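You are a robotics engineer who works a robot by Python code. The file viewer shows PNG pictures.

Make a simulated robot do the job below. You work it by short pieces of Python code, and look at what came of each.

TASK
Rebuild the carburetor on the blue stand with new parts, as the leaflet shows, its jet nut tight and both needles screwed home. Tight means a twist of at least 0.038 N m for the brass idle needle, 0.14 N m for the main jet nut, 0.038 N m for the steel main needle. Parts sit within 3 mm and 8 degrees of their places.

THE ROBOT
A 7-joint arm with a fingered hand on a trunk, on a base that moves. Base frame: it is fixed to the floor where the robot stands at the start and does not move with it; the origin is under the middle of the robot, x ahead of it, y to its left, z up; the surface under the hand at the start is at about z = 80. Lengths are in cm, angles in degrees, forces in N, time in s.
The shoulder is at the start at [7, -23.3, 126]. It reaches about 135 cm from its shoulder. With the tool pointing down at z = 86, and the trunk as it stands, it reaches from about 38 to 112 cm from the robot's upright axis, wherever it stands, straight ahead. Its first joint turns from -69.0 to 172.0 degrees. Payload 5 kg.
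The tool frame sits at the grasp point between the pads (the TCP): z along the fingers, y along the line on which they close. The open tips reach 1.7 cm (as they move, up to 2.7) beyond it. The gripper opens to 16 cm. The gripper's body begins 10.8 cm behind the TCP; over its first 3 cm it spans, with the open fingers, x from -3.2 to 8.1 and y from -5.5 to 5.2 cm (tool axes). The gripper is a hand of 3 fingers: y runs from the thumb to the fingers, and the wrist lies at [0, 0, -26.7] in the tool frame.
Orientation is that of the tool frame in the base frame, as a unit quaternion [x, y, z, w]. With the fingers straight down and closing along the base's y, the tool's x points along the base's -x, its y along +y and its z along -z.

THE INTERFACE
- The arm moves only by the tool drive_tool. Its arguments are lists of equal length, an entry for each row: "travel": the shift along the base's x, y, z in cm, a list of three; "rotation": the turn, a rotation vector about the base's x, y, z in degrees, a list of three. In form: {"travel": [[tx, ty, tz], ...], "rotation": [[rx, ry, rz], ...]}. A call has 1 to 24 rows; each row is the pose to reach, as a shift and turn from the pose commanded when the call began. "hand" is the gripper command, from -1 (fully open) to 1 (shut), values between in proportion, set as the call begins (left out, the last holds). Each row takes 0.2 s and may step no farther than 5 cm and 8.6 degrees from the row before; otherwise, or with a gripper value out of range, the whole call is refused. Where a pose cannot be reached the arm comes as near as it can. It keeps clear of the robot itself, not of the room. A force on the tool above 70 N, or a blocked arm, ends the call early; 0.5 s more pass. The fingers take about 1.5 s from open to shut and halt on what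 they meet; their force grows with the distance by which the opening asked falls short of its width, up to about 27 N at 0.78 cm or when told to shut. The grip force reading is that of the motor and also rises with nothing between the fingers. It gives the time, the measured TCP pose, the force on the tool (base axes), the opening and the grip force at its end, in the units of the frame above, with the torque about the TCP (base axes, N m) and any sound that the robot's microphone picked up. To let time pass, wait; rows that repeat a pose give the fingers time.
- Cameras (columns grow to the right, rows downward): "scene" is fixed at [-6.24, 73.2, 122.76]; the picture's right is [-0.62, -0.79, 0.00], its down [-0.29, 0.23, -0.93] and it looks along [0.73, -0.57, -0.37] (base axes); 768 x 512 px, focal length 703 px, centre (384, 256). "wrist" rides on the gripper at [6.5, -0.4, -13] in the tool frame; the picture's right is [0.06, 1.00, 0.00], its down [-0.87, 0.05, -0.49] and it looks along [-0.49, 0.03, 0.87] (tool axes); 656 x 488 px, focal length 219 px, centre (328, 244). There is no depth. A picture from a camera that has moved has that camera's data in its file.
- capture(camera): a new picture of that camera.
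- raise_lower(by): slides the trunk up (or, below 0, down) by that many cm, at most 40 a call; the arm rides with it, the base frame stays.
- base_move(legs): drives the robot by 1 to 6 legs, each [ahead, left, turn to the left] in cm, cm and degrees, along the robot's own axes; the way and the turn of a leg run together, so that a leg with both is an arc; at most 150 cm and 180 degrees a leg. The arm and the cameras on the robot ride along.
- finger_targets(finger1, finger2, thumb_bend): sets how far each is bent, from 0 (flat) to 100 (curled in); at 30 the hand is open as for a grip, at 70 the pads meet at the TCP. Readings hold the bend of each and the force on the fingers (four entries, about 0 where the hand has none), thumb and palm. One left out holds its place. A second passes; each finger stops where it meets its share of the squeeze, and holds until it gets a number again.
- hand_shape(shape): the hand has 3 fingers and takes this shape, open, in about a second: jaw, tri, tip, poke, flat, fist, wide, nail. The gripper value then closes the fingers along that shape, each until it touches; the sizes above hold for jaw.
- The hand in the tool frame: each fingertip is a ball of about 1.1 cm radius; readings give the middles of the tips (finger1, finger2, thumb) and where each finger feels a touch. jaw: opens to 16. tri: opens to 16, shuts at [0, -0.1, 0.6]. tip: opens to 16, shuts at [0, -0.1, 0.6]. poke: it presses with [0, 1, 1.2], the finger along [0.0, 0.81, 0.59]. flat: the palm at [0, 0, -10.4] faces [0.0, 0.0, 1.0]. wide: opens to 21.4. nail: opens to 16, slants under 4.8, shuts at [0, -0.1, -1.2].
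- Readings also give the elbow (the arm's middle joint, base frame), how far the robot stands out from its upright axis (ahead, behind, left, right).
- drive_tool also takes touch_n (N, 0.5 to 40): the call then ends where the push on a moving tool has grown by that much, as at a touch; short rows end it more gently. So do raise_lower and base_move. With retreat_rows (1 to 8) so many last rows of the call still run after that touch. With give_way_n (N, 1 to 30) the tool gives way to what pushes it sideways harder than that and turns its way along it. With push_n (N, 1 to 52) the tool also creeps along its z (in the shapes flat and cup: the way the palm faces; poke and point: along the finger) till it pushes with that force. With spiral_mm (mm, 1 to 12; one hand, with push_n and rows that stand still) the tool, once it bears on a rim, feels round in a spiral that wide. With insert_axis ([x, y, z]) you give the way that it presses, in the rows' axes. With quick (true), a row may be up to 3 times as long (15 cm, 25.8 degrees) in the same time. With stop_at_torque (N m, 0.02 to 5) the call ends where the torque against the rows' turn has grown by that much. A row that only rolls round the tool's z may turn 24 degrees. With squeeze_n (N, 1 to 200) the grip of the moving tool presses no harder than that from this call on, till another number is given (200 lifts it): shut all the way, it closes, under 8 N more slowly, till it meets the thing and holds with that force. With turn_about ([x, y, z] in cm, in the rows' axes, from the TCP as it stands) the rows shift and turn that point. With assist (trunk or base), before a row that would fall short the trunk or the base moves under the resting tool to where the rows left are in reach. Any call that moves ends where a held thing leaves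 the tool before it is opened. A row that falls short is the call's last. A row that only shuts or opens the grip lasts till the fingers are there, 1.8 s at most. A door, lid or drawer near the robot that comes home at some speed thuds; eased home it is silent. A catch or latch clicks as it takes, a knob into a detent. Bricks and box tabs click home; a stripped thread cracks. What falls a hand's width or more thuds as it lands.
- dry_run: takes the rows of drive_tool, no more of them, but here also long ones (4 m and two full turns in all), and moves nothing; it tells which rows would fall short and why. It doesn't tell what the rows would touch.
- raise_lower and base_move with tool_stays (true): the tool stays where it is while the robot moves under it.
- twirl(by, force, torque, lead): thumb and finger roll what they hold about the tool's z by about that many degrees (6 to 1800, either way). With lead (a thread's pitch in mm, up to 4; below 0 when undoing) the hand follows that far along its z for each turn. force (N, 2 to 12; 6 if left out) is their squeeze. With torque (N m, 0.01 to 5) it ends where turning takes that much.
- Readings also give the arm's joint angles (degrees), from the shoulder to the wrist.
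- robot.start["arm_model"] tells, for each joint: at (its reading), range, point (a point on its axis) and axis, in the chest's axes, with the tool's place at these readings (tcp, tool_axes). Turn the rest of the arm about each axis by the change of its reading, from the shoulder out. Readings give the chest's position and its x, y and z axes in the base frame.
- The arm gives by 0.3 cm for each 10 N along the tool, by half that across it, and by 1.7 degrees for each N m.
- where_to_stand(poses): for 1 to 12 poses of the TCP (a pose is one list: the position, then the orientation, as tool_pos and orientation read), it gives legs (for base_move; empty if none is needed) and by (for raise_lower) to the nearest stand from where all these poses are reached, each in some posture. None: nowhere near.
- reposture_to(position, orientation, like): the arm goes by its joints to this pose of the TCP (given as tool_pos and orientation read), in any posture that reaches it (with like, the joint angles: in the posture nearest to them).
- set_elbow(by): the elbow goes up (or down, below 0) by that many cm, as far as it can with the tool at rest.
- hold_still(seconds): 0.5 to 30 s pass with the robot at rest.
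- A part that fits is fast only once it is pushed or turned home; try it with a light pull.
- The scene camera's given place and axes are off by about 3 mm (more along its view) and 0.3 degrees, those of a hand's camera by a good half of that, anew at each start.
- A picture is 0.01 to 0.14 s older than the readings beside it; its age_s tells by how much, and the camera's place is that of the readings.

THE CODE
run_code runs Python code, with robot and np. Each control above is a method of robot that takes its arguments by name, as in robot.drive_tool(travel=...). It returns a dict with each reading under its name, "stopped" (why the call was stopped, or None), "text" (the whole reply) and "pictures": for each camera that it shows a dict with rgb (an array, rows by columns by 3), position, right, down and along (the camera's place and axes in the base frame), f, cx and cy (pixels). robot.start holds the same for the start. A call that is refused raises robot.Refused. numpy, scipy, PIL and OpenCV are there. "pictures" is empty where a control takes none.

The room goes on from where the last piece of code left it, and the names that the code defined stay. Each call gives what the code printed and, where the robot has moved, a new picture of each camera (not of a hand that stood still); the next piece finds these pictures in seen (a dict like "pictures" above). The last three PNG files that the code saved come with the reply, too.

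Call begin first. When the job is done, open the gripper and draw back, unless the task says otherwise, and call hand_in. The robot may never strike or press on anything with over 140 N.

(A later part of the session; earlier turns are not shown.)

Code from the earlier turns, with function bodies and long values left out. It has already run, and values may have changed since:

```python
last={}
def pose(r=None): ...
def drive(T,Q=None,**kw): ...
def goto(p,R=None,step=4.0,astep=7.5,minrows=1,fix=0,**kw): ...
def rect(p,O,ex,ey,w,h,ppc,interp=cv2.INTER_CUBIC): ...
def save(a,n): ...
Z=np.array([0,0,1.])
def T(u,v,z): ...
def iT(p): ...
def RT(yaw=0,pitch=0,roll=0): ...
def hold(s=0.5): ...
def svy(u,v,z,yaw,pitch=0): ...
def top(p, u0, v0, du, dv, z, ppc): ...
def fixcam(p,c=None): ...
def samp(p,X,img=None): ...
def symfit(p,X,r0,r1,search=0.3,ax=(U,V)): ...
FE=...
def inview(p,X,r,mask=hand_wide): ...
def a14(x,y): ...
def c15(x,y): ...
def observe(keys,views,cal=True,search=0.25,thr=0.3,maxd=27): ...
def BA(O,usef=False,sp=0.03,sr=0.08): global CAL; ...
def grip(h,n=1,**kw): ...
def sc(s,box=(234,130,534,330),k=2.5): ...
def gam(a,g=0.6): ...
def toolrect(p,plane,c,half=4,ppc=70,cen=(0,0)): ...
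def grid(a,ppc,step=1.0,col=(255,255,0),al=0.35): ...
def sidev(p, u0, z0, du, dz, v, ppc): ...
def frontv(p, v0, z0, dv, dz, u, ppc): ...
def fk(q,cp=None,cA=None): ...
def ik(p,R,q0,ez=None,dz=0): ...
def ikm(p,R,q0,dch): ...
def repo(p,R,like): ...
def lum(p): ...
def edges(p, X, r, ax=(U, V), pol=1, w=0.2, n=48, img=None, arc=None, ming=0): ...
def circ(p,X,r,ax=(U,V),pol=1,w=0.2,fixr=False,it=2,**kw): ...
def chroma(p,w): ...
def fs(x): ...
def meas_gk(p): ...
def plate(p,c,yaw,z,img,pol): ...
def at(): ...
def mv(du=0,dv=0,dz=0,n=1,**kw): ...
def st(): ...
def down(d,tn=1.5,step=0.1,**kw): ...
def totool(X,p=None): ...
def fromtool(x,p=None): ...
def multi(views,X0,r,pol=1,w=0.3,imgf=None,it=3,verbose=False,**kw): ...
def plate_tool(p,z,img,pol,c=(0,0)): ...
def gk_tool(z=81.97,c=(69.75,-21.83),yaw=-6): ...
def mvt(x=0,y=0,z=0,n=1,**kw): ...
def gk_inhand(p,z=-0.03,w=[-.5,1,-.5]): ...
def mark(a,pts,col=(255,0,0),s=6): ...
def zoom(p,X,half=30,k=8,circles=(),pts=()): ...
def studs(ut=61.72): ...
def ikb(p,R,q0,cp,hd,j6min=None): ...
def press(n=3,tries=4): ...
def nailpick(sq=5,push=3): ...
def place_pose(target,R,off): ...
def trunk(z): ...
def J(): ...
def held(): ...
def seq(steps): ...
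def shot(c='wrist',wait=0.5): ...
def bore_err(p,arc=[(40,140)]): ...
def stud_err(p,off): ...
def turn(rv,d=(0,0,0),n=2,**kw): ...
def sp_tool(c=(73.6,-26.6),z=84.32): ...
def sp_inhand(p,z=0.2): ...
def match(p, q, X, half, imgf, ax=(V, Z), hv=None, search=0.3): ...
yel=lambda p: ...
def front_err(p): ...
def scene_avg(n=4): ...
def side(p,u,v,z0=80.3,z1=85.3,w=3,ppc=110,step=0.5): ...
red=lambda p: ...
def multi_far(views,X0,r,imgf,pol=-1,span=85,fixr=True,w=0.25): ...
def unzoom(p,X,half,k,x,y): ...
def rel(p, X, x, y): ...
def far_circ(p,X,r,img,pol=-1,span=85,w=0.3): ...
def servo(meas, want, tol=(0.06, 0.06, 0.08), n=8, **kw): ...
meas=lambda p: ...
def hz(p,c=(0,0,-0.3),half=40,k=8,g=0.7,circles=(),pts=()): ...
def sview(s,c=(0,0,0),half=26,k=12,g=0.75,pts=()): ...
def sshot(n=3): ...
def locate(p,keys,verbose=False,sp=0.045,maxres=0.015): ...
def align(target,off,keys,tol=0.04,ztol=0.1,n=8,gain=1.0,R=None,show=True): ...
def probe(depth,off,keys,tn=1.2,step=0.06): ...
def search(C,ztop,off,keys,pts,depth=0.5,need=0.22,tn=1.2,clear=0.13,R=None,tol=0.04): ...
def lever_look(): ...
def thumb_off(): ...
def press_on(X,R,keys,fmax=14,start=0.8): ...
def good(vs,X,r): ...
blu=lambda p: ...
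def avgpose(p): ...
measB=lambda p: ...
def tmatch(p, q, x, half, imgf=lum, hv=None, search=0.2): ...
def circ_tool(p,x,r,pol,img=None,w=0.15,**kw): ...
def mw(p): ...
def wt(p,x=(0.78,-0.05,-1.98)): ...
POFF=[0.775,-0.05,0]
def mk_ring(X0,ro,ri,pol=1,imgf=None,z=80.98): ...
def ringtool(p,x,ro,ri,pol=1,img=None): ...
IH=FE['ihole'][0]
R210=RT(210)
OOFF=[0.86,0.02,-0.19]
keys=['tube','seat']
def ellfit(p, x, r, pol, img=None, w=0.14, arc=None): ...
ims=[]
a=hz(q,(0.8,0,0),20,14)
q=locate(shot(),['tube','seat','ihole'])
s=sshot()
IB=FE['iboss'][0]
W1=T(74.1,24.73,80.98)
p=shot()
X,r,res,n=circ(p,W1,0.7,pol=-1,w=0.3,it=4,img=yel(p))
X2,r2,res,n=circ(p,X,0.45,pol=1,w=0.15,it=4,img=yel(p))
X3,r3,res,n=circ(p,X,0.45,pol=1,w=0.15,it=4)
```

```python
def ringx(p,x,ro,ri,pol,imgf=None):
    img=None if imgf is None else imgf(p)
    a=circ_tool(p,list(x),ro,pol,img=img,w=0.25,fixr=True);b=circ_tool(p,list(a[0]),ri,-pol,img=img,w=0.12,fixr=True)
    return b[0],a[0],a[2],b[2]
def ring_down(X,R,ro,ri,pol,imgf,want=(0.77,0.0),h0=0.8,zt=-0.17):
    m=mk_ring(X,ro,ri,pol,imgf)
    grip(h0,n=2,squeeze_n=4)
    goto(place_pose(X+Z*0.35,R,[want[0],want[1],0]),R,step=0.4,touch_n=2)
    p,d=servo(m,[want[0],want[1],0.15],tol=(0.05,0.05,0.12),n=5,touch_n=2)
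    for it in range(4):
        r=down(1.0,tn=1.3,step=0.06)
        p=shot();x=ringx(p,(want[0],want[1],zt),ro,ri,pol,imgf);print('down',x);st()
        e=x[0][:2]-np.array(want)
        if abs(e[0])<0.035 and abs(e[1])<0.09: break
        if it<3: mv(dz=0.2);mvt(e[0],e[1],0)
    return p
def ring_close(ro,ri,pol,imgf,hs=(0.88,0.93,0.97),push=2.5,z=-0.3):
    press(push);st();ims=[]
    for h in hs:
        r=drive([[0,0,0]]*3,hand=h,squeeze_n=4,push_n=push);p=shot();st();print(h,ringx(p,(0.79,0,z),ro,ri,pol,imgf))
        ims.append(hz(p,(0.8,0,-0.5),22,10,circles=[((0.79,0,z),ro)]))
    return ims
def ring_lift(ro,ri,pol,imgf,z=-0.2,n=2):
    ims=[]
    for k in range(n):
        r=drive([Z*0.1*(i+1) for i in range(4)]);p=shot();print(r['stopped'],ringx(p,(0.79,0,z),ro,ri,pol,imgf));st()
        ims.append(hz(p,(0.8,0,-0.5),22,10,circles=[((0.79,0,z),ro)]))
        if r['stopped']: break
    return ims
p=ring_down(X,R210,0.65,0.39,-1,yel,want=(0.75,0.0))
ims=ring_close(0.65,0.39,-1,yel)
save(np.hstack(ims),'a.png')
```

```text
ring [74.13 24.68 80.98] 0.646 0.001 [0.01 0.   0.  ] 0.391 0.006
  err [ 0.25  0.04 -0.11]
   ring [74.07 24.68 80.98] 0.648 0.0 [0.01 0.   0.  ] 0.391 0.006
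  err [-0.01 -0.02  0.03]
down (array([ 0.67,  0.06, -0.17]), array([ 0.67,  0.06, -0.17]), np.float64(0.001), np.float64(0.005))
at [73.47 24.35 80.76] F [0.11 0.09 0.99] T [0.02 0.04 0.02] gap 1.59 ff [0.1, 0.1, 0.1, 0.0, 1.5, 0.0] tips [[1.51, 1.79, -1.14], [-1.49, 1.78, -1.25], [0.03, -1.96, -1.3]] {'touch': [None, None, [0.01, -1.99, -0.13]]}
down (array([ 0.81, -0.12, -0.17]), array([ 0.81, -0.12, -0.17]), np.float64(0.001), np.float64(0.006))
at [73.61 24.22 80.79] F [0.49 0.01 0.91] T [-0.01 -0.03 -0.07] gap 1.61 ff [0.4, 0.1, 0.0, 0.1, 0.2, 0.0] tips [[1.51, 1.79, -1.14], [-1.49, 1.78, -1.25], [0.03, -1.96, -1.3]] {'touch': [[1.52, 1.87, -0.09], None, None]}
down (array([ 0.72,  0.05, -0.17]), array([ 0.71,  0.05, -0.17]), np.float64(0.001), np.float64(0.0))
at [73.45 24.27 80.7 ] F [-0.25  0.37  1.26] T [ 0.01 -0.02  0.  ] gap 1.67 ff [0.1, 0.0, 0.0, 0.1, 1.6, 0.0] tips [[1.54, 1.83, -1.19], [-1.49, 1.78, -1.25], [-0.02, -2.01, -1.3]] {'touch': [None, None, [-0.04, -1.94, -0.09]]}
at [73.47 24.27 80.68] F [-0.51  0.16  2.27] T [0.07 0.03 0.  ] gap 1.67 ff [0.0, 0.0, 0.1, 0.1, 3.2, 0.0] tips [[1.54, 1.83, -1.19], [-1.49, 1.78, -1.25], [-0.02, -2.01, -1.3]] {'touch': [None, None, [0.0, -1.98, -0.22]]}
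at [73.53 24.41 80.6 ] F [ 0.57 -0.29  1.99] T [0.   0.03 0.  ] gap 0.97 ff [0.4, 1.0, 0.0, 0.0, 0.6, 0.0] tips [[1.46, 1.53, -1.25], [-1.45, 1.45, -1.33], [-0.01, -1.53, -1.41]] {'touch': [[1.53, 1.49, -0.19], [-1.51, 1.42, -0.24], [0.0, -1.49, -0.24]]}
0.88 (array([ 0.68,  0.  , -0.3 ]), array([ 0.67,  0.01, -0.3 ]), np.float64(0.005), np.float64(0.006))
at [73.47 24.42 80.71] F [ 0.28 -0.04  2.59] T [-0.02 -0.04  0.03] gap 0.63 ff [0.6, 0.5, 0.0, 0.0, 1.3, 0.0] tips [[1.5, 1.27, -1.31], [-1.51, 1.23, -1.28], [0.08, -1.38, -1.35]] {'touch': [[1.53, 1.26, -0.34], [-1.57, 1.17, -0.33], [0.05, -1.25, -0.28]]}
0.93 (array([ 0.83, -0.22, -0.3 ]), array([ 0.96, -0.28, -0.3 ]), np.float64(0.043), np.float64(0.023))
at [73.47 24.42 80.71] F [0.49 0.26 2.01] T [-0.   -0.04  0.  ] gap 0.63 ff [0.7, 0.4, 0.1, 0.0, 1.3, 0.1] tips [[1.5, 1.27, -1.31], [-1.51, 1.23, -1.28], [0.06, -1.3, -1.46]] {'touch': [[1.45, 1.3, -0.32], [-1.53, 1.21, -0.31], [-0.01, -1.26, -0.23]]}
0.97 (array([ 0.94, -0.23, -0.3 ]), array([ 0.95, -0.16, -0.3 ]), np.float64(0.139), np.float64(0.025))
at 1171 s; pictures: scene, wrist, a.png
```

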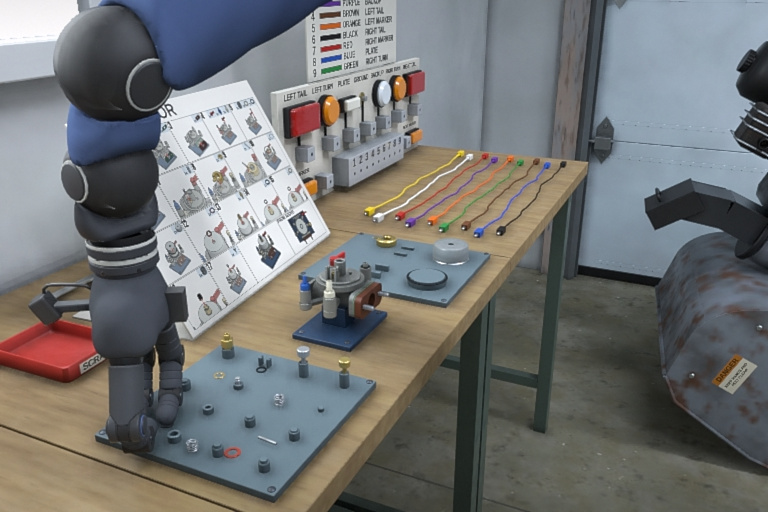

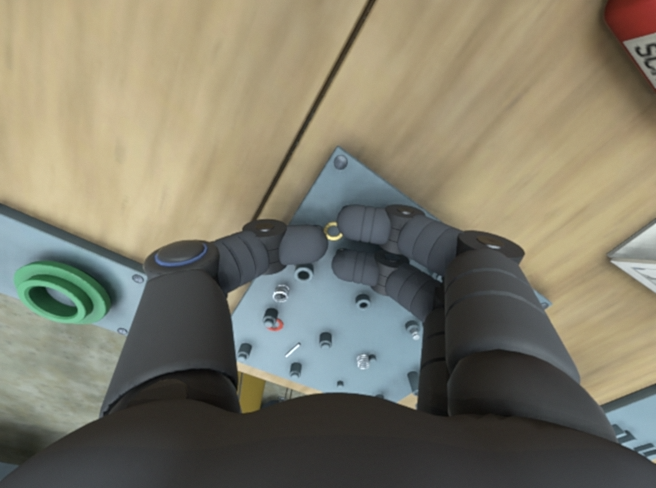

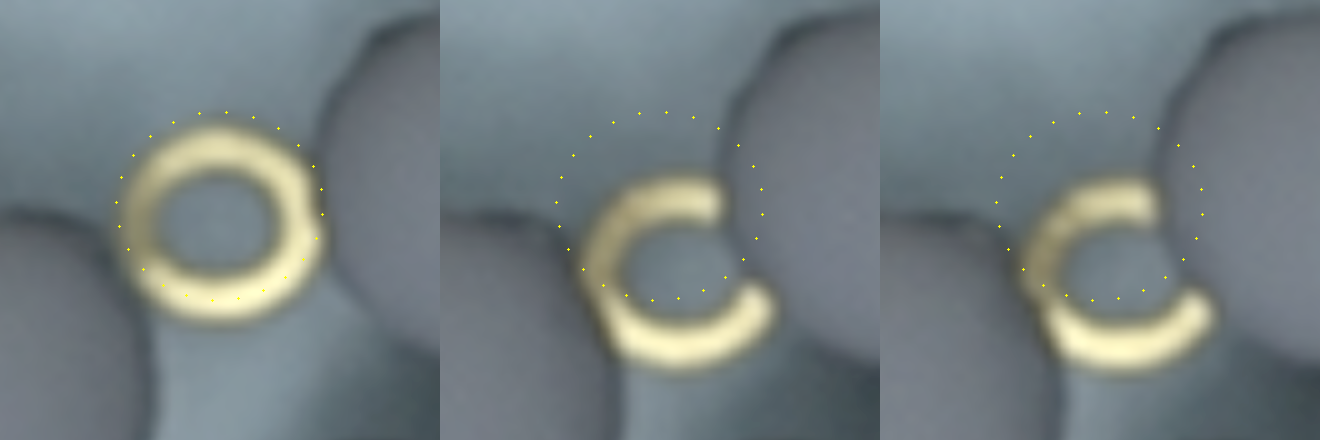

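```python
def ring_center(ro,ri,pol,imgf,x0,want=(0.81,0.0),h=0.86,push=2.0,z=-0.28,n=7,tol=(0.025,0.08)):
    x=np.array(x0,float)
    for it in range(n):
        p=shot();r_=ringx(p,(x[0],x[1],z),ro,ri,pol,imgf);x=r_[0];e=x[:2]-np.array(want)
        print('  centre',r_,'F',last['mean force'],'ff',last['finger forces'])
        if abs(e[0])<tol[0] and abs(e[1])<tol[1] and last['mean force'][2]>0.8: return p,True
        d=pose()[1].apply([e[0],e[1] if abs(e[1])>tol[1]*0.7 else 0,0]);d[2]=0
        if np.linalg.norm(e)>0.2: mv(dz=0.25);drive([d/2,d]);down(0.6,tn=1.2,step=0.06);drive([[0,0,0]]*3,push_n=push)
        else: drive([d,d,d],push_n=push)
        x=np.array([want[0],want[1],z])
    return p,False
mv(dz=0.15);grip(0.85,n=2)
down(0.6,tn=1.2,step=0.06)
p,ok=ring_center(0.65,0.39,-1,yel,(0.35,0.15,-0.28));print(ok)
save(hz(p,(0.8,0,-0.5),22,10,circles=[((0.81,0,-0.28),0.65)]),'a.png')
```

```text
centre (array([ 0.32, -0.08, -0.28]), array([ 0.31, -0.09, -0.28]), np.float64(0.009), np.float64(0.006)) F [-0.1, -0.13, 0.94] ff [0.1, 0.3, 0.0, 0.0, 0.7, 0.0]
  centre (array([ 0.8 , -0.  , -0.28]), array([ 0.78,  0.  , -0.28]), np.float64(0.012), np.float64(0.005)) F [0.5, 0.5, 2.71] ff [0.1, 0.4, 0.1, 0.0, 1.9, 0.0]
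True
at 1178 s; pictures: scene, wrist, a.png
```

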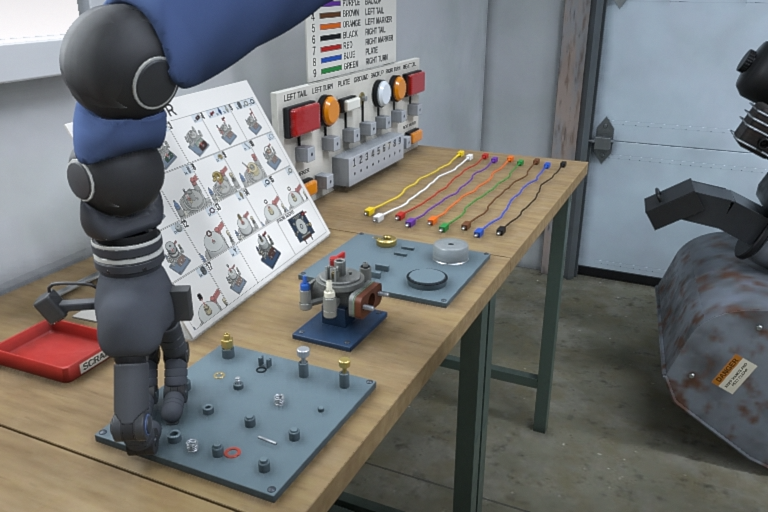

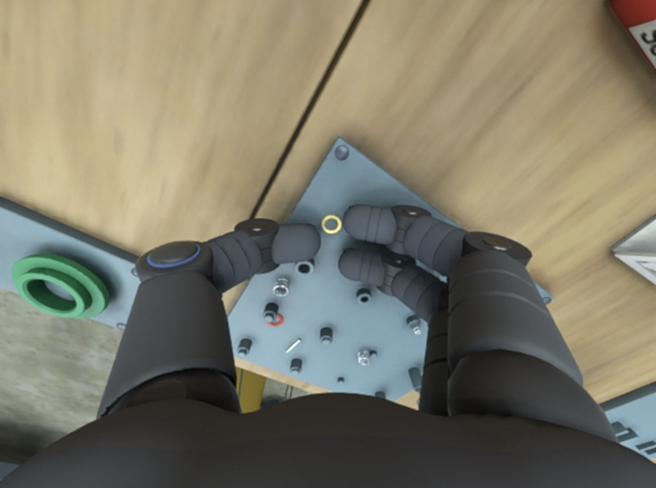

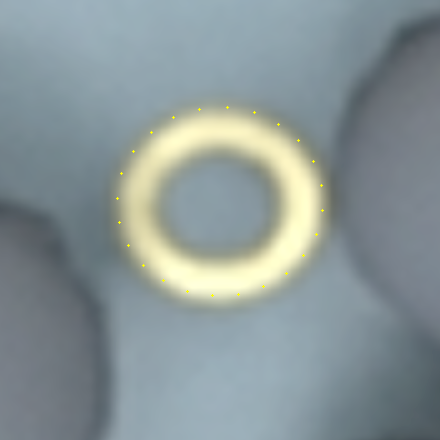

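```python
def ring_close(ro,ri,pol,imgf,hs=(0.89,0.93,0.97),push=2.5,z=-0.3,want=(0.81,0.0)):
    ims=[]
    for i,h in enumerate(hs):
        r=drive([[0,0,0]]*3,hand=h,squeeze_n=4,push_n=push);p=shot();st();print(h,ringx(p,(want[0],want[1],z),ro,ri,pol,imgf))
        if i==0: p,ok=ring_center(ro,ri,pol,imgf,(want[0],want[1],z),want=want,push=push,z=z,tol=(0.025,0.12))
        ims.append(hz(p,(0.8,0,-0.5),22,10,circles=[((want[0],want[1],z),ro)]))
    return ims
ims=ring_close(0.65,0.39,-1,yel)
save(np.hstack(ims),'a.png')
```

```text
at [73.17 24.29 80.56] F [-0.14  0.45  1.31] T [-0.01 -0.03  0.  ] gap 0.75 ff [0.6, 0.6, 0.1, 0.0, 0.6, 0.1] tips [[1.44, 1.35, -1.21], [-1.47, 1.41, -1.18], [0.0, -1.52, -1.48]] {'touch': [[1.45, 1.38, -0.17], [-1.45, 1.43, -0.23], [-0.01, -1.45, -0.19]]}
0.89 (array([ 0.86, -0.03, -0.3 ]), array([ 0.85, -0.02, -0.3 ]), np.float64(0.011), np.float64(0.005))
  centre (array([ 0.87, -0.04, -0.3 ]), array([ 0.87, -0.02, -0.3 ]), np.float64(0.006), np.float64(0.005)) F [0.05, -0.27, 1.93] ff [0.7, 0.4, 0.0, 0.0, 0.9, 0.1]
  centre (array([ 0.78, -0.01, -0.3 ]), array([ 0.78,  0.01, -0.3 ]), np.float64(0.011), np.float64(0.006)) F [-1.12, -0.27, 2.95] ff [1.0, 0.9, 0.1, 0.1, 1.6, 0.1]
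  centre (array([ 0.82, -0.02, -0.3 ]), array([ 0.81, -0.  , -0.3 ]), np.float64(0.01), np.float64(0.006)) F [0.59, 0.59, 3.14] ff [0.9, 0.8, 0.0, 0.0, 1.4, 0.0]
at [73.11 24.3  80.65] F [-0.2   0.18  2.96] T [-0.   -0.03  0.02] gap 0.63 ff [1.4, 1.3, 0.0, 0.0, 1.8, 0.1] tips [[1.42, 1.37, -1.23], [-1.48, 1.24, -1.19], [0.0, -1.5, -1.31]] {'touch': [[1.47, 1.31, -0.25], [-1.47, 1.35, -0.18], [-0.01, -1.48, -0.23]]}
0.93 (array([ 0.69, -0.39, -0.3 ]), array([ 0.65, -0.27, -0.3 ]), np.float64(0.104), np.float64(0.015))
at [73.09 24.1  80.81] F [-0.28 -0.43  0.94] T [-0.04  0.02 -0.01] gap 0.0 ff [0.0, 1.2, 0.1, 0.1, 0.1, 0.0] tips [[1.55, 0.55, -1.17], [-1.51, 0.66, -1.22], [0.0, -0.76, -1.46]] {'touch': [None, [-1.21, 0.51, -0.77], None]}
0.97 (array([ 0.61, -0.06, -0.3 ]), array([ 0.69, -0.07, -0.3 ]), np.float64(0.048), np.float64(0.027))
at 1186 s; pictures: scene, wrist, a.png
```

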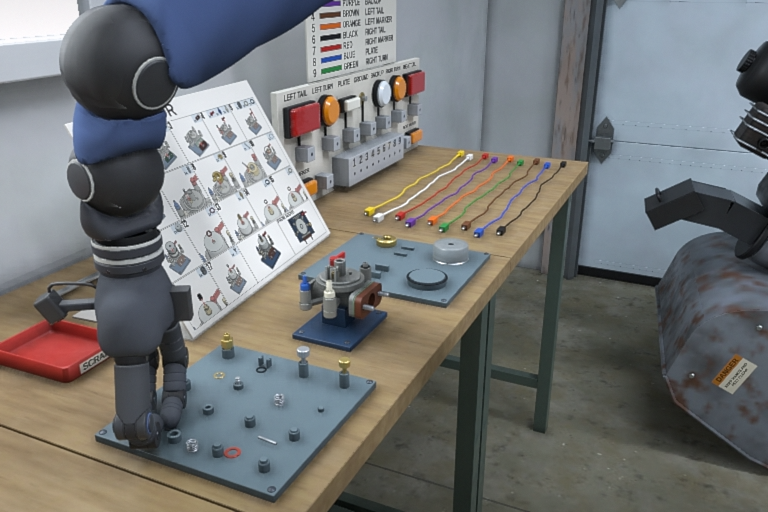

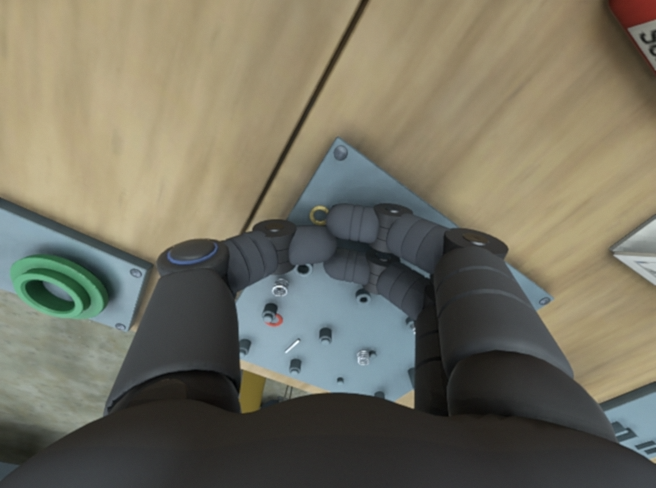

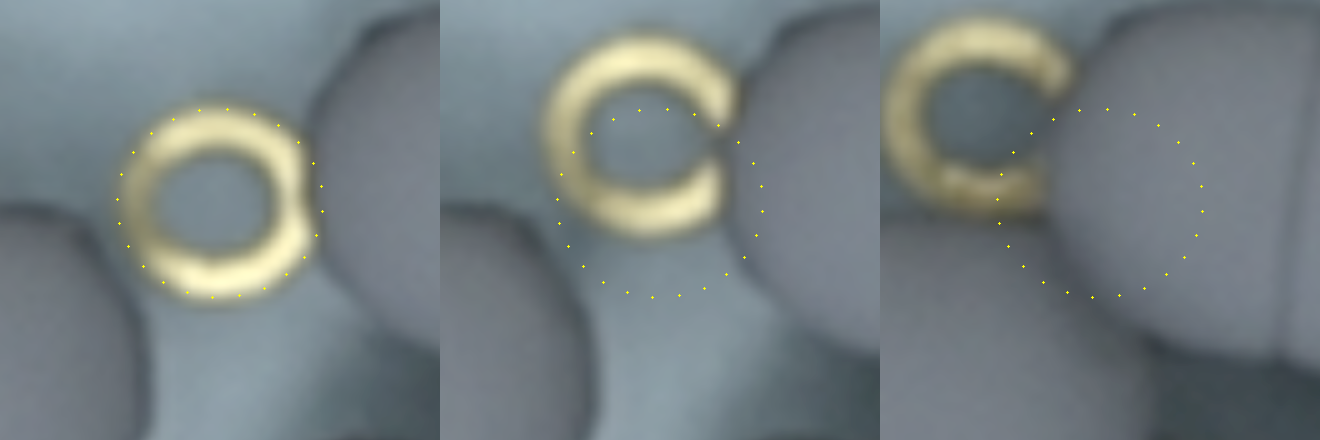

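```python
mv(dz=0.3);grip(0.8,n=2)
p=shot();x=ringx(p,(1.35,-0.85,0.1),0.65,0.39,-1,yel);print(x)
X=fromtool(x[0],p);print(iT(X))
p=ring_down(X*[1,1,0]+Z*80.98,R210,0.65,0.39,-1,yel,want=(0.77,0.0),h0=0.86,zt=-0.22)
ims=[hz(p,(0.8,0,-0.5),22,9,circles=[((0.78,0,-0.24),0.65)])]
for h in [0.9,0.912,0.924]:
    grip(h,n=2);p=shot();st();print(h,ringx(p,(0.78,0,-0.24),0.65,0.39,-1,yel))
    ims.append(hz(p,(0.8,0,-0.5),22,9,circles=[((0.78,0,-0.24),0.65)]))
save(np.hstack(ims),'a.png')
```

```text
(array([ 1.34, -0.79,  0.1 ]), array([ 1.34, -0.79,  0.1 ]), np.float64(0.005), np.float64(0.01))
[73.78 25.54 80.97]
   ring [73.79 25.51 80.98] 0.652 0.001 [0.   0.01 0.  ] 0.392 0.006
  err [ 0.11 -0.04 -0.23]
   ring [73.89 25.58 80.98] 0.648 0.001 [-0.    0.01  0.  ] 0.392 0.006
  err [ 0.08 -0.03  0.05]
   ring [73.83 25.5  80.98] 0.649 0.002 [0.   0.01 0.  ] 0.391 0.006
  err [-0.03  0.05  0.01]
down (array([ 0.82, -0.05, -0.22]), array([ 0.82, -0.05, -0.22]), np.float64(0.001), np.float64(0.006))
at [73.36 25.21 80.81] F [0.09 0.38 0.45] T [ 0.02 -0.    0.  ] gap 1.22 ff [0.1, 0.1, 0.0, 0.0, 0.1, 0.0] tips [[1.5, 1.7, -1.19], [-1.52, 1.59, -1.13], [-0.04, -1.7, -1.42]] 
down (array([ 0.7 , -0.04, -0.22]), array([ 0.69, -0.04, -0.22]), np.float64(0.002), np.float64(0.005))
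at [73.27 25.2  80.75] F [ 0.09 -0.02  0.33] T [ 0.    0.   -0.02] gap 1.22 ff [0.0, 0.0, 0.0, 0.0, 0.4, 0.1] tips [[1.5, 1.7, -1.19], [-1.52, 1.59, -1.13], [-0.04, -1.82, -1.33]] {'touch': [None, None, [-0.03, -1.79, -0.12]]}
down (array([ 0.78,  0.01, -0.22]), array([ 0.77,  0.01, -0.22]), np.float64(0.002), np.float64(0.006))
at [73.24 25.21 80.8 ] F [0.   0.01 1.12] T [0.02 0.04 0.02] gap 1.17 ff [0.1, 0.0, 0.1, 0.1, 1.2, 0.0] tips [[1.5, 1.7, -1.19], [-1.52, 1.59, -1.13], [0.04, -1.74, -1.31]] {'touch': [None, None, [0.0, -1.75, -0.11]]}
at [73.25 25.2  80.77] F [-0.1  -0.23  0.82] T [ 0.    0.01 -0.02] gap 0.84 ff [0.1, 0.0, 0.0, 0.0, 0.6, 0.1] tips [[1.58, 1.44, -1.24], [-1.51, 1.46, -1.17], [-0.04, -1.65, -1.25]] {'touch': [None, None, [0.02, -1.63, -0.19]]}
0.9 (array([ 0.76, -0.01, -0.24]), array([ 0.76,  0.  , -0.24]), np.float64(0.011), np.float64(0.006))
at [73.25 25.2  80.78] F [-0.26  0.02  1.33] T [0.01 0.05 0.02] gap 0.83 ff [0.1, 0.1, 0.1, 0.0, 1.2, 0.1] tips [[1.58, 1.44, -1.24], [-1.51, 1.46, -1.17], [-0.02, -1.7, -1.29]] {'touch': [None, None, [0.05, -1.6, -0.25]]}
0.912 (array([ 0.77, -0.01, -0.24]), array([ 0.77,  0.  , -0.24]), np.float64(0.011), np.float64(0.006))
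at [73.25 25.2  80.8 ] F [-0.11 -0.21  1.02] T [-0.02  0.   -0.01] gap 0.65 ff [1.0, 0.0, 0.0, 0.0, 0.4, 0.1] tips [[1.54, 1.28, -1.24], [-1.52, 1.37, -1.24], [-0.01, -1.4, -1.25]] {'touch': [[1.53, 1.32, -0.09], None, [0.03, -1.51, -0.06]]}
0.924 (array([ 0.76,  0.  , -0.24]), array([ 0.75,  0.02, -0.24]), np.float64(0.011), np.float64(0.006))
at 1207 s; pictures: scene, wrist, a.png
```

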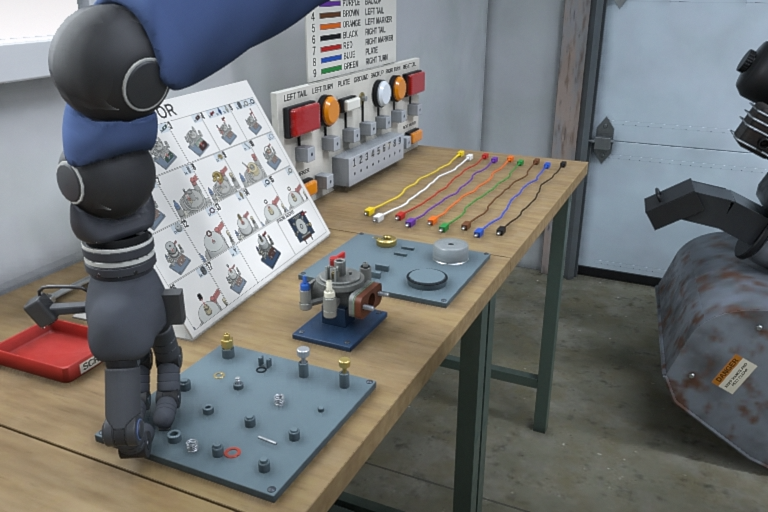

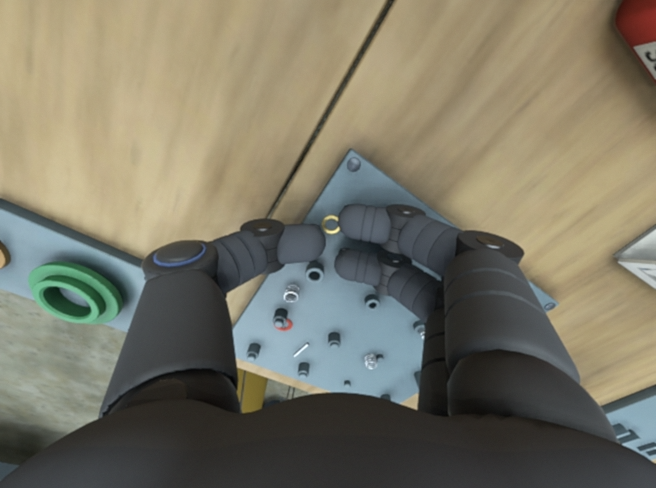

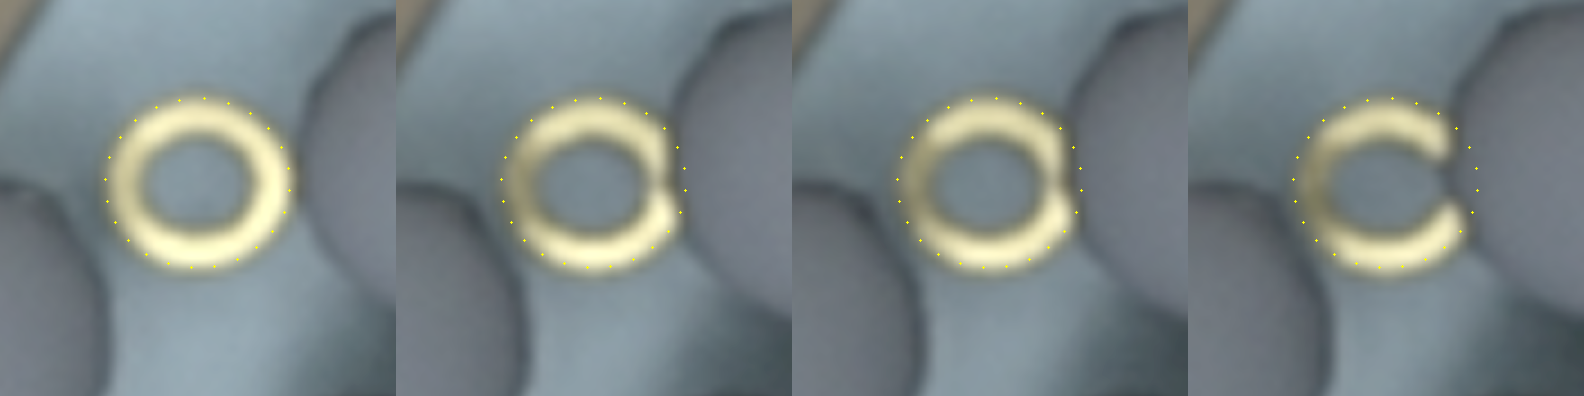

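```python
ims=[]
for h in [0.932,0.94,0.948,0.956]:
    grip(h,n=2);p=shot();st();x=ringx(p,(0.78,0,-0.24),0.65,0.39,-1,yel);print(h,x)
    ims.append(hz(p,(0.8,0,-0.5),22,9,circles=[((0.78,0,-0.24),0.65)]))
    if abs(x[0][0]-0.77)>0.12 or x[2]>0.03: break
save(np.hstack(ims),'a.png')
```

```text
at [73.25 25.2  80.81] F [-0.01 -0.15  1.5 ] T [0.02 0.02 0.04] gap 0.64 ff [0.5, 0.1, 0.0, 0.0, 1.2, 0.0] tips [[1.54, 1.28, -1.24], [-1.52, 1.37, -1.24], [-0.01, -1.4, -1.25]] {'touch': [[1.48, 1.3, -0.08], None, [0.05, -1.49, -0.13]]}
0.932 (array([ 0.76, -0.  , -0.24]), array([ 0.76,  0.01, -0.24]), np.float64(0.012), np.float64(0.006))
at [73.25 25.2  80.82] F [-0.17  0.17  2.08] T [-0.03  0.01  0.01] gap 0.47 ff [0.8, 0.8, 0.1, 0.1, 1.6, 0.0] tips [[1.54, 1.28, -1.24], [-1.52, 1.33, -1.07], [0.01, -1.39, -1.19]] {'touch': [[1.1, 0.77, -0.24], [-1.47, 1.29, -0.2], [0.19, -1.22, -0.11]]}
0.94 (array([ 0.76, -0.06, -0.24]), array([ 0.76, -0.03, -0.24]), np.float64(0.011), np.float64(0.006))
at [73.25 25.2  80.81] F [0.13 0.02 1.4 ] T [-0.    0.01 -0.01] gap 0.44 ff [1.1, 0.5, 0.1, 0.0, 1.4, 0.1] tips [[1.54, 1.28, -1.24], [-1.55, 1.33, -1.22], [0.01, -1.39, -1.19]] {'touch': [[1.17, 0.84, -0.19], [-1.5, 1.27, -0.09], [0.26, -1.09, -0.2]]}
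0.948 (array([ 0.76, -0.03, -0.24]), array([ 0.75, -0.  , -0.24]), np.float64(0.012), np.float64(0.005))
at [73.14 25.09 80.81] F [ 0.01 -0.42  2.36] T [0. 0. 0.] gap 0.33 ff [2.7, 0.0, 0.0, 0.0, 2.9, 0.0] tips [[1.51, 1.29, -1.12], [-1.41, 1.2, -1.17], [0.01, -1.39, -1.19]] {'touch': [[1.04, 0.79, -0.07], None, [0.36, -0.95, -0.12]]}
0.956 (array([ 0.78, -0.04, -0.24]), array([ 0.77, -0.02, -0.24]), np.float64(0.011), np.float64(0.006))
at 1212 s; pictures: scene, wrist, a.png
```

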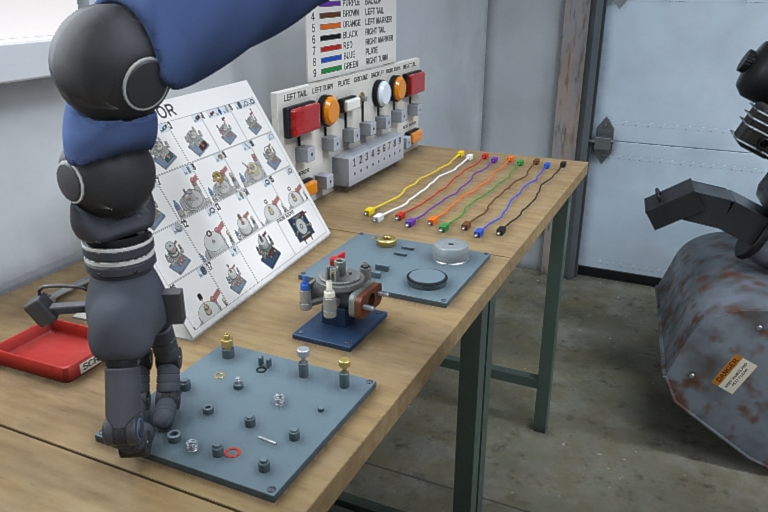

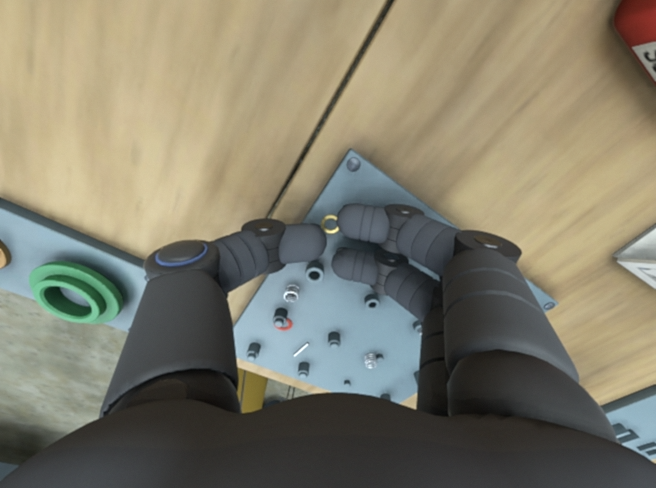

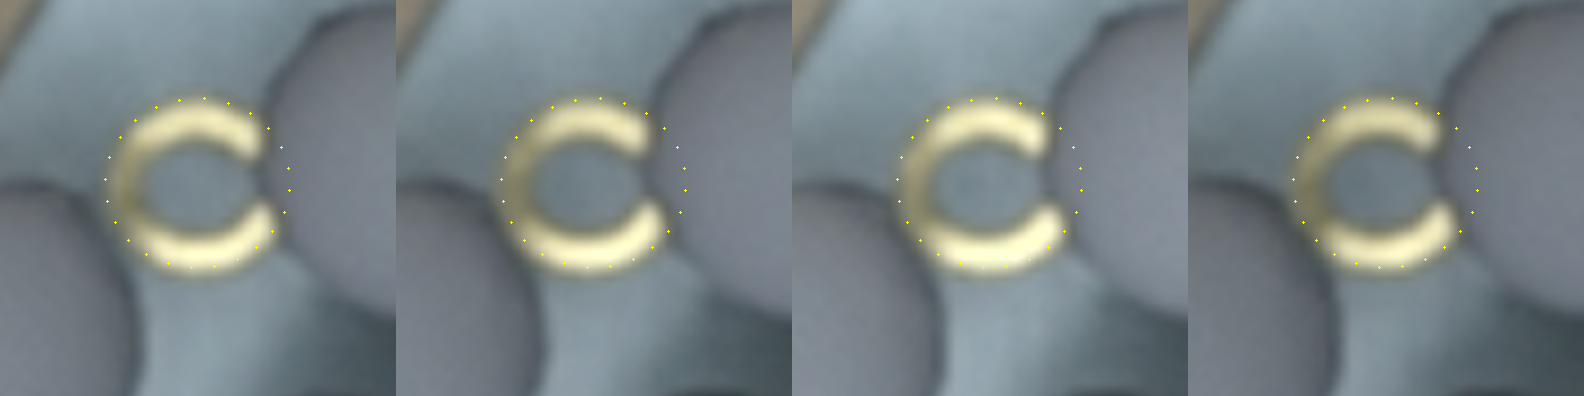

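```python
ims=[]
for k in range(3):
    r=drive([Z*0.06*(i+1) for i in range(4)]);p=shot();print(r['stopped'],ringx(p,(0.76,0,-0.17),0.65,0.39,-1,yel));st()
    ims.append(hz(p,(0.8,0,-0.5),22,10,circles=[((0.76,0,-0.17),0.65)]))
    if r['stopped']: break
hold(5);p=shot();print(ringx(p,(0.76,0,-0.17),0.65,0.39,-1,yel));st()
save(np.hstack(ims),'a.png')
```

```text
None (array([ 0.73, -0.01, -0.17]), array([ 0.72,  0.  , -0.17]), np.float64(0.012), np.float64(0.006))
at [73.23 25.11 81.02] F [0.15 0.08 0.02] T [-0.01 -0.    0.01] gap 0.37 ff [3.2, 0.0, 0.0, 0.0, 3.3, 0.1] tips [[1.52, 1.32, -1.22], [-1.41, 1.2, -1.17], [0.01, -1.39, -1.19]] {'touch': [[0.91, 0.7, -0.18], None, [0.68, -0.62, -0.21]]}
None (array([ 0.75, -0.01, -0.17]), array([ 0.74,  0.  , -0.17]), np.float64(0.012), np.float64(0.008))
at [73.14 25.13 81.07] F [ 0.13 -0.19 -0.09] T [0.01 0.02 0.04] gap 0.33 ff [4.6, 0.0, 0.0, 0.0, 4.6, 0.0] tips [[1.43, 1.27, -1.15], [-1.41, 1.2, -1.17], [0.01, -1.39, -1.19]] {'touch': [[0.92, 0.57, -0.17], None, [0.7, -0.6, -0.14]]}
None (array([ 0.73, -0.05, -0.17]), array([ 0.73, -0.03, -0.17]), np.float64(0.012), np.float64(0.006))
at [73.21 25.18 81.44] F [ 0.2  -0.06 -0.11] T [0.03 0.04 0.  ] gap 0.34 ff [5.9, 0.1, 0.1, 0.0, 5.8, 0.0] tips [[1.53, 1.26, -1.23], [-1.41, 1.2, -1.17], [0.05, -1.42, -1.29]] {'touch': [[0.98, 0.63, -0.23], None, [0.72, -0.61, -0.19]]}
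(array([ 0.73, -0.06, -0.17]), array([ 0.73, -0.05, -0.17]), np.float64(0.013), np.float64(0.008))
at [73.21 25.18 81.44] F [-0.53  0.23 -0.3 ] T [-0.    0.04  0.01] gap 0.31 ff [8.6, 0.0, 0.1, 0.0, 8.6, 0.0] tips [[1.47, 1.14, -1.21], [-1.41, 1.2, -1.17], [0.05, -1.42, -1.29]] {'touch': [[0.91, 0.48, -0.16], None, [0.72, -0.64, -0.04]]}
at 1222 s; pictures: scene, wrist, a.png
```

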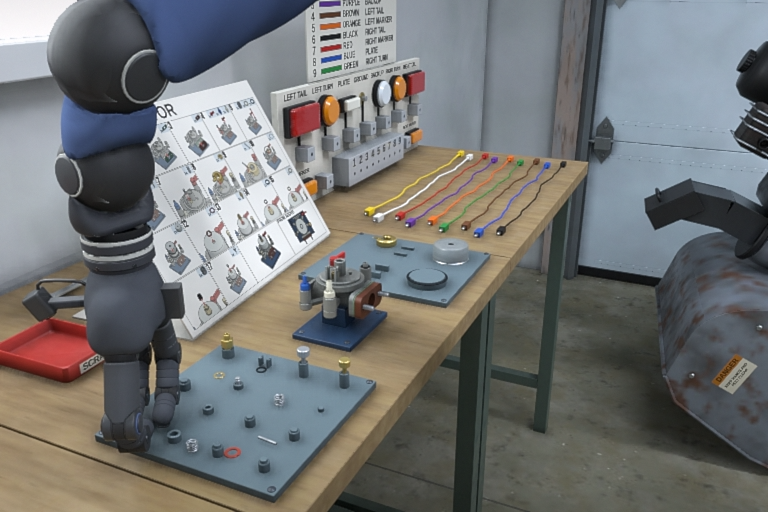

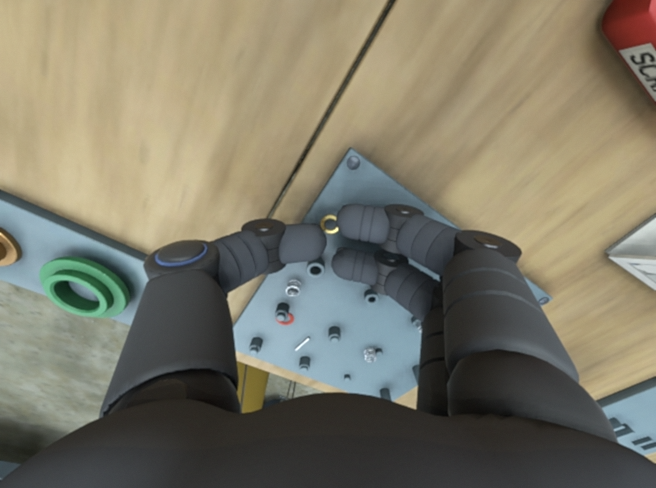

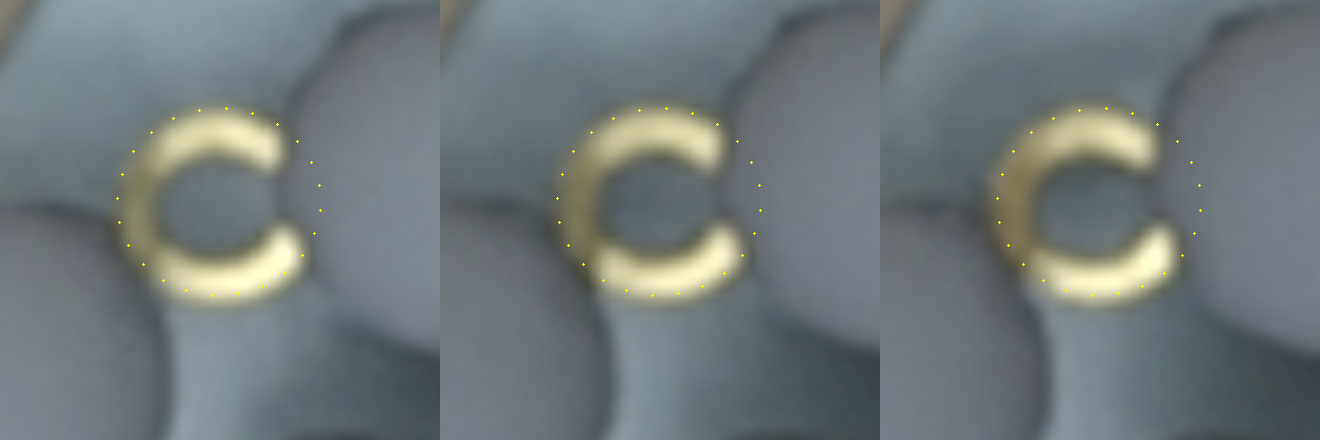

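```python
hold(3);st()
grip(1.0,n=3,squeeze_n=3);st()
for k in range(3):
    hold(3);p=shot();print(ringx(p,(0.74,-0.04,-0.17),0.65,0.39,-1,yel));st()
save(hz(p,(0.8,0,-0.5),22,10,circles=[((0.76,0,-0.17),0.65)]),'a.png')
```

```text
at [73.21 25.18 81.44] F [-0.12 -0.02 -0.13] T [ 0.01 -0.    0.04] gap 0.34 ff [10.4, 0.1, 0.1, 0.0, 10.3, 0.0] tips [[1.52, 1.3, -1.2], [-1.41, 1.2, -1.17], [0.05, -1.42, -1.29]] {'touch': [[0.93, 0.62, -0.19], None, [0.75, -0.64, -0.25]]}
at [73.21 25.18 81.44] F [-0.13 -0.12 -0.23] T [ 0.01 -0.03  0.01] gap 0.24 ff [2.8, 0.1, 0.1, 0.0, 2.8, 0.1] tips [[1.52, 1.38, -1.08], [-1.5, 1.05, -1.17], [0.03, -1.33, -1.26]] {'touch': [[0.91, 0.73, -0.2], None, [0.73, -0.49, -0.18]]}
(array([ 0.75,  0.09, -0.17]), array([ 0.75,  0.1 , -0.17]), np.float64(0.012), np.float64(0.009))
at [73.21 25.18 81.44] F [-0.11 -0.21 -0.05] T [0.01 0.   0.01] gap 0.22 ff [2.9, 0.0, 0.0, 0.0, 2.9, 0.0] tips [[1.52, 1.38, -1.08], [-1.5, 1.05, -1.17], [0.03, -1.33, -1.26]] {'touch': [[0.88, 0.71, -0.24], None, [0.66, -0.52, -0.17]]}
(array([ 0.75,  0.09, -0.17]), array([ 0.75,  0.1 , -0.17]), np.float64(0.013), np.float64(0.006))
at [73.21 25.18 81.44] F [-0.15 -0.26 -0.18] T [-0.04 -0.   -0.03] gap 0.22 ff [2.8, 0.1, 0.0, 0.0, 2.9, 0.1] tips [[1.52, 1.38, -1.08], [-1.5, 1.05, -1.17], [0.03, -1.33, -1.26]] {'touch': [[0.88, 0.72, -0.19], None, [0.72, -0.41, -0.21]]}
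(array([ 0.75,  0.09, -0.17]), array([ 0.75,  0.11, -0.17]), np.float64(0.013), np.float64(0.007))
at [73.21 25.18 81.44] F [ 0.33 -0.1   0.06] T [ 0.01 -0.03  0.02] gap 0.22 ff [2.9, 0.0, 0.0, 0.0, 2.9, 0.0] tips [[1.52, 1.38, -1.08], [-1.5, 1.05, -1.17], [0.03, -1.33, -1.26]] {'touch': [[0.92, 0.69, -0.2], None, [0.69, -0.49, -0.12]]}
at 1237 s; pictures: scene, wrist, a.png
```

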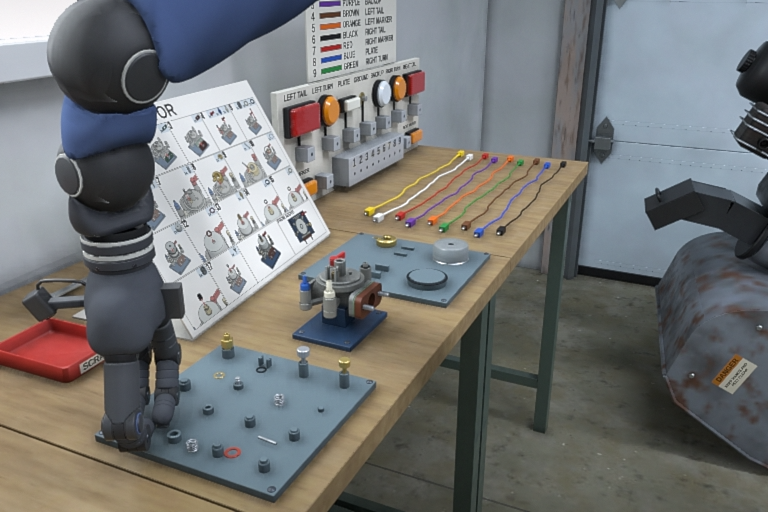

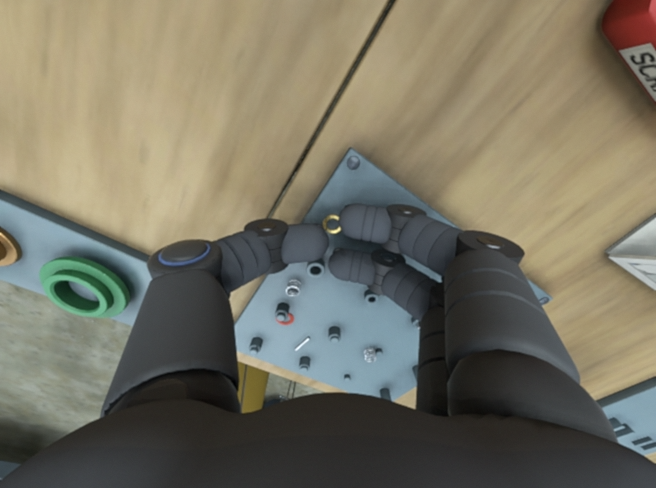

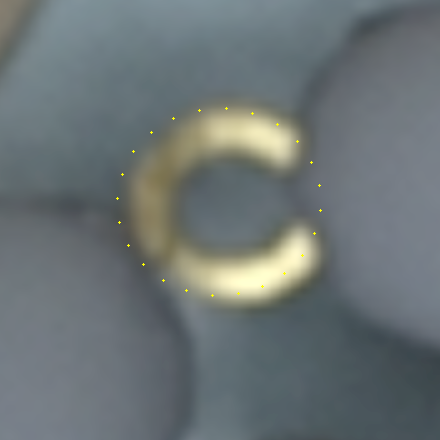

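```python
WOF=[0.76,0.095,-0.19]
mv(dz=11,n=12)
r=goto(place_pose(IH+Z*4.5,R210,WOF),R210,step=1.2,astep=2.5);st()
r=goto(place_pose(IH+Z*1.2,R210,WOF),R210,step=0.5,touch_n=2);st()
p=shot();x=ringx(p,WOF,0.65,0.39,-1,yel);print(x)
keys=['tube','seat']
q,d=align(IH+Z*0.25,WOF,keys,tol=0.04,ztol=0.07,n=5,R=R210)
locate(q,['tube','seat','ihole'],verbose=True)
save(np.hstack([hz(q,(0.8,0,0),20,18),hz(q,(0.8,0,0),20,18,circles=[(totool(IH,q),0.28),(WOF,0.63),(totool(FE['iboss'][0],q),0.79)])]),'a.png')
```

```text
at [ 65.92 -10.22  91.93] F [ 0.58 -0.18 -0.2 ] T [-0.02  0.    0.02] gap 0.22 ff [2.9, 0.0, 0.1, 0.0, 2.9, 0.0] tips [[1.52, 1.38, -1.08], [-1.5, 1.05, -1.17], [0.03, -1.33, -1.26]] {'touch': [[0.91, 0.74, -0.19], None, [0.69, -0.46, -0.08]]}
at [ 65.95 -10.33  88.49] F [-1.57  0.01 -0.5 ] T [ 0.03 -0.03 -0.02] gap 0.22 ff [2.8, 0.0, 0.0, 0.0, 2.9, 0.0] tips [[1.52, 1.38, -1.08], [-1.5, 1.05, -1.17], [0.03, -1.33, -1.26]] {'touch': [[0.91, 0.75, -0.21], None, [0.62, -0.44, -0.13]]}
(array([ 0.77,  0.06, -0.19]), array([ 0.76,  0.06, -0.19]), np.float64(0.025), np.float64(0.007))
  err [0.014, 0.065, -0.891] 2
  err [-0.028, 0.004, 0.001] 2
    tube [0.023, 0.003, 0.0] 0.47 0.012 48
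    seat [-0.019, -0.001, 0.0] 0.318 0.0 48
    ihole [-0.062, -0.072, 0.0] 0.41 0.007 41
at 1251 s; pictures: scene, wrist, a.png
```

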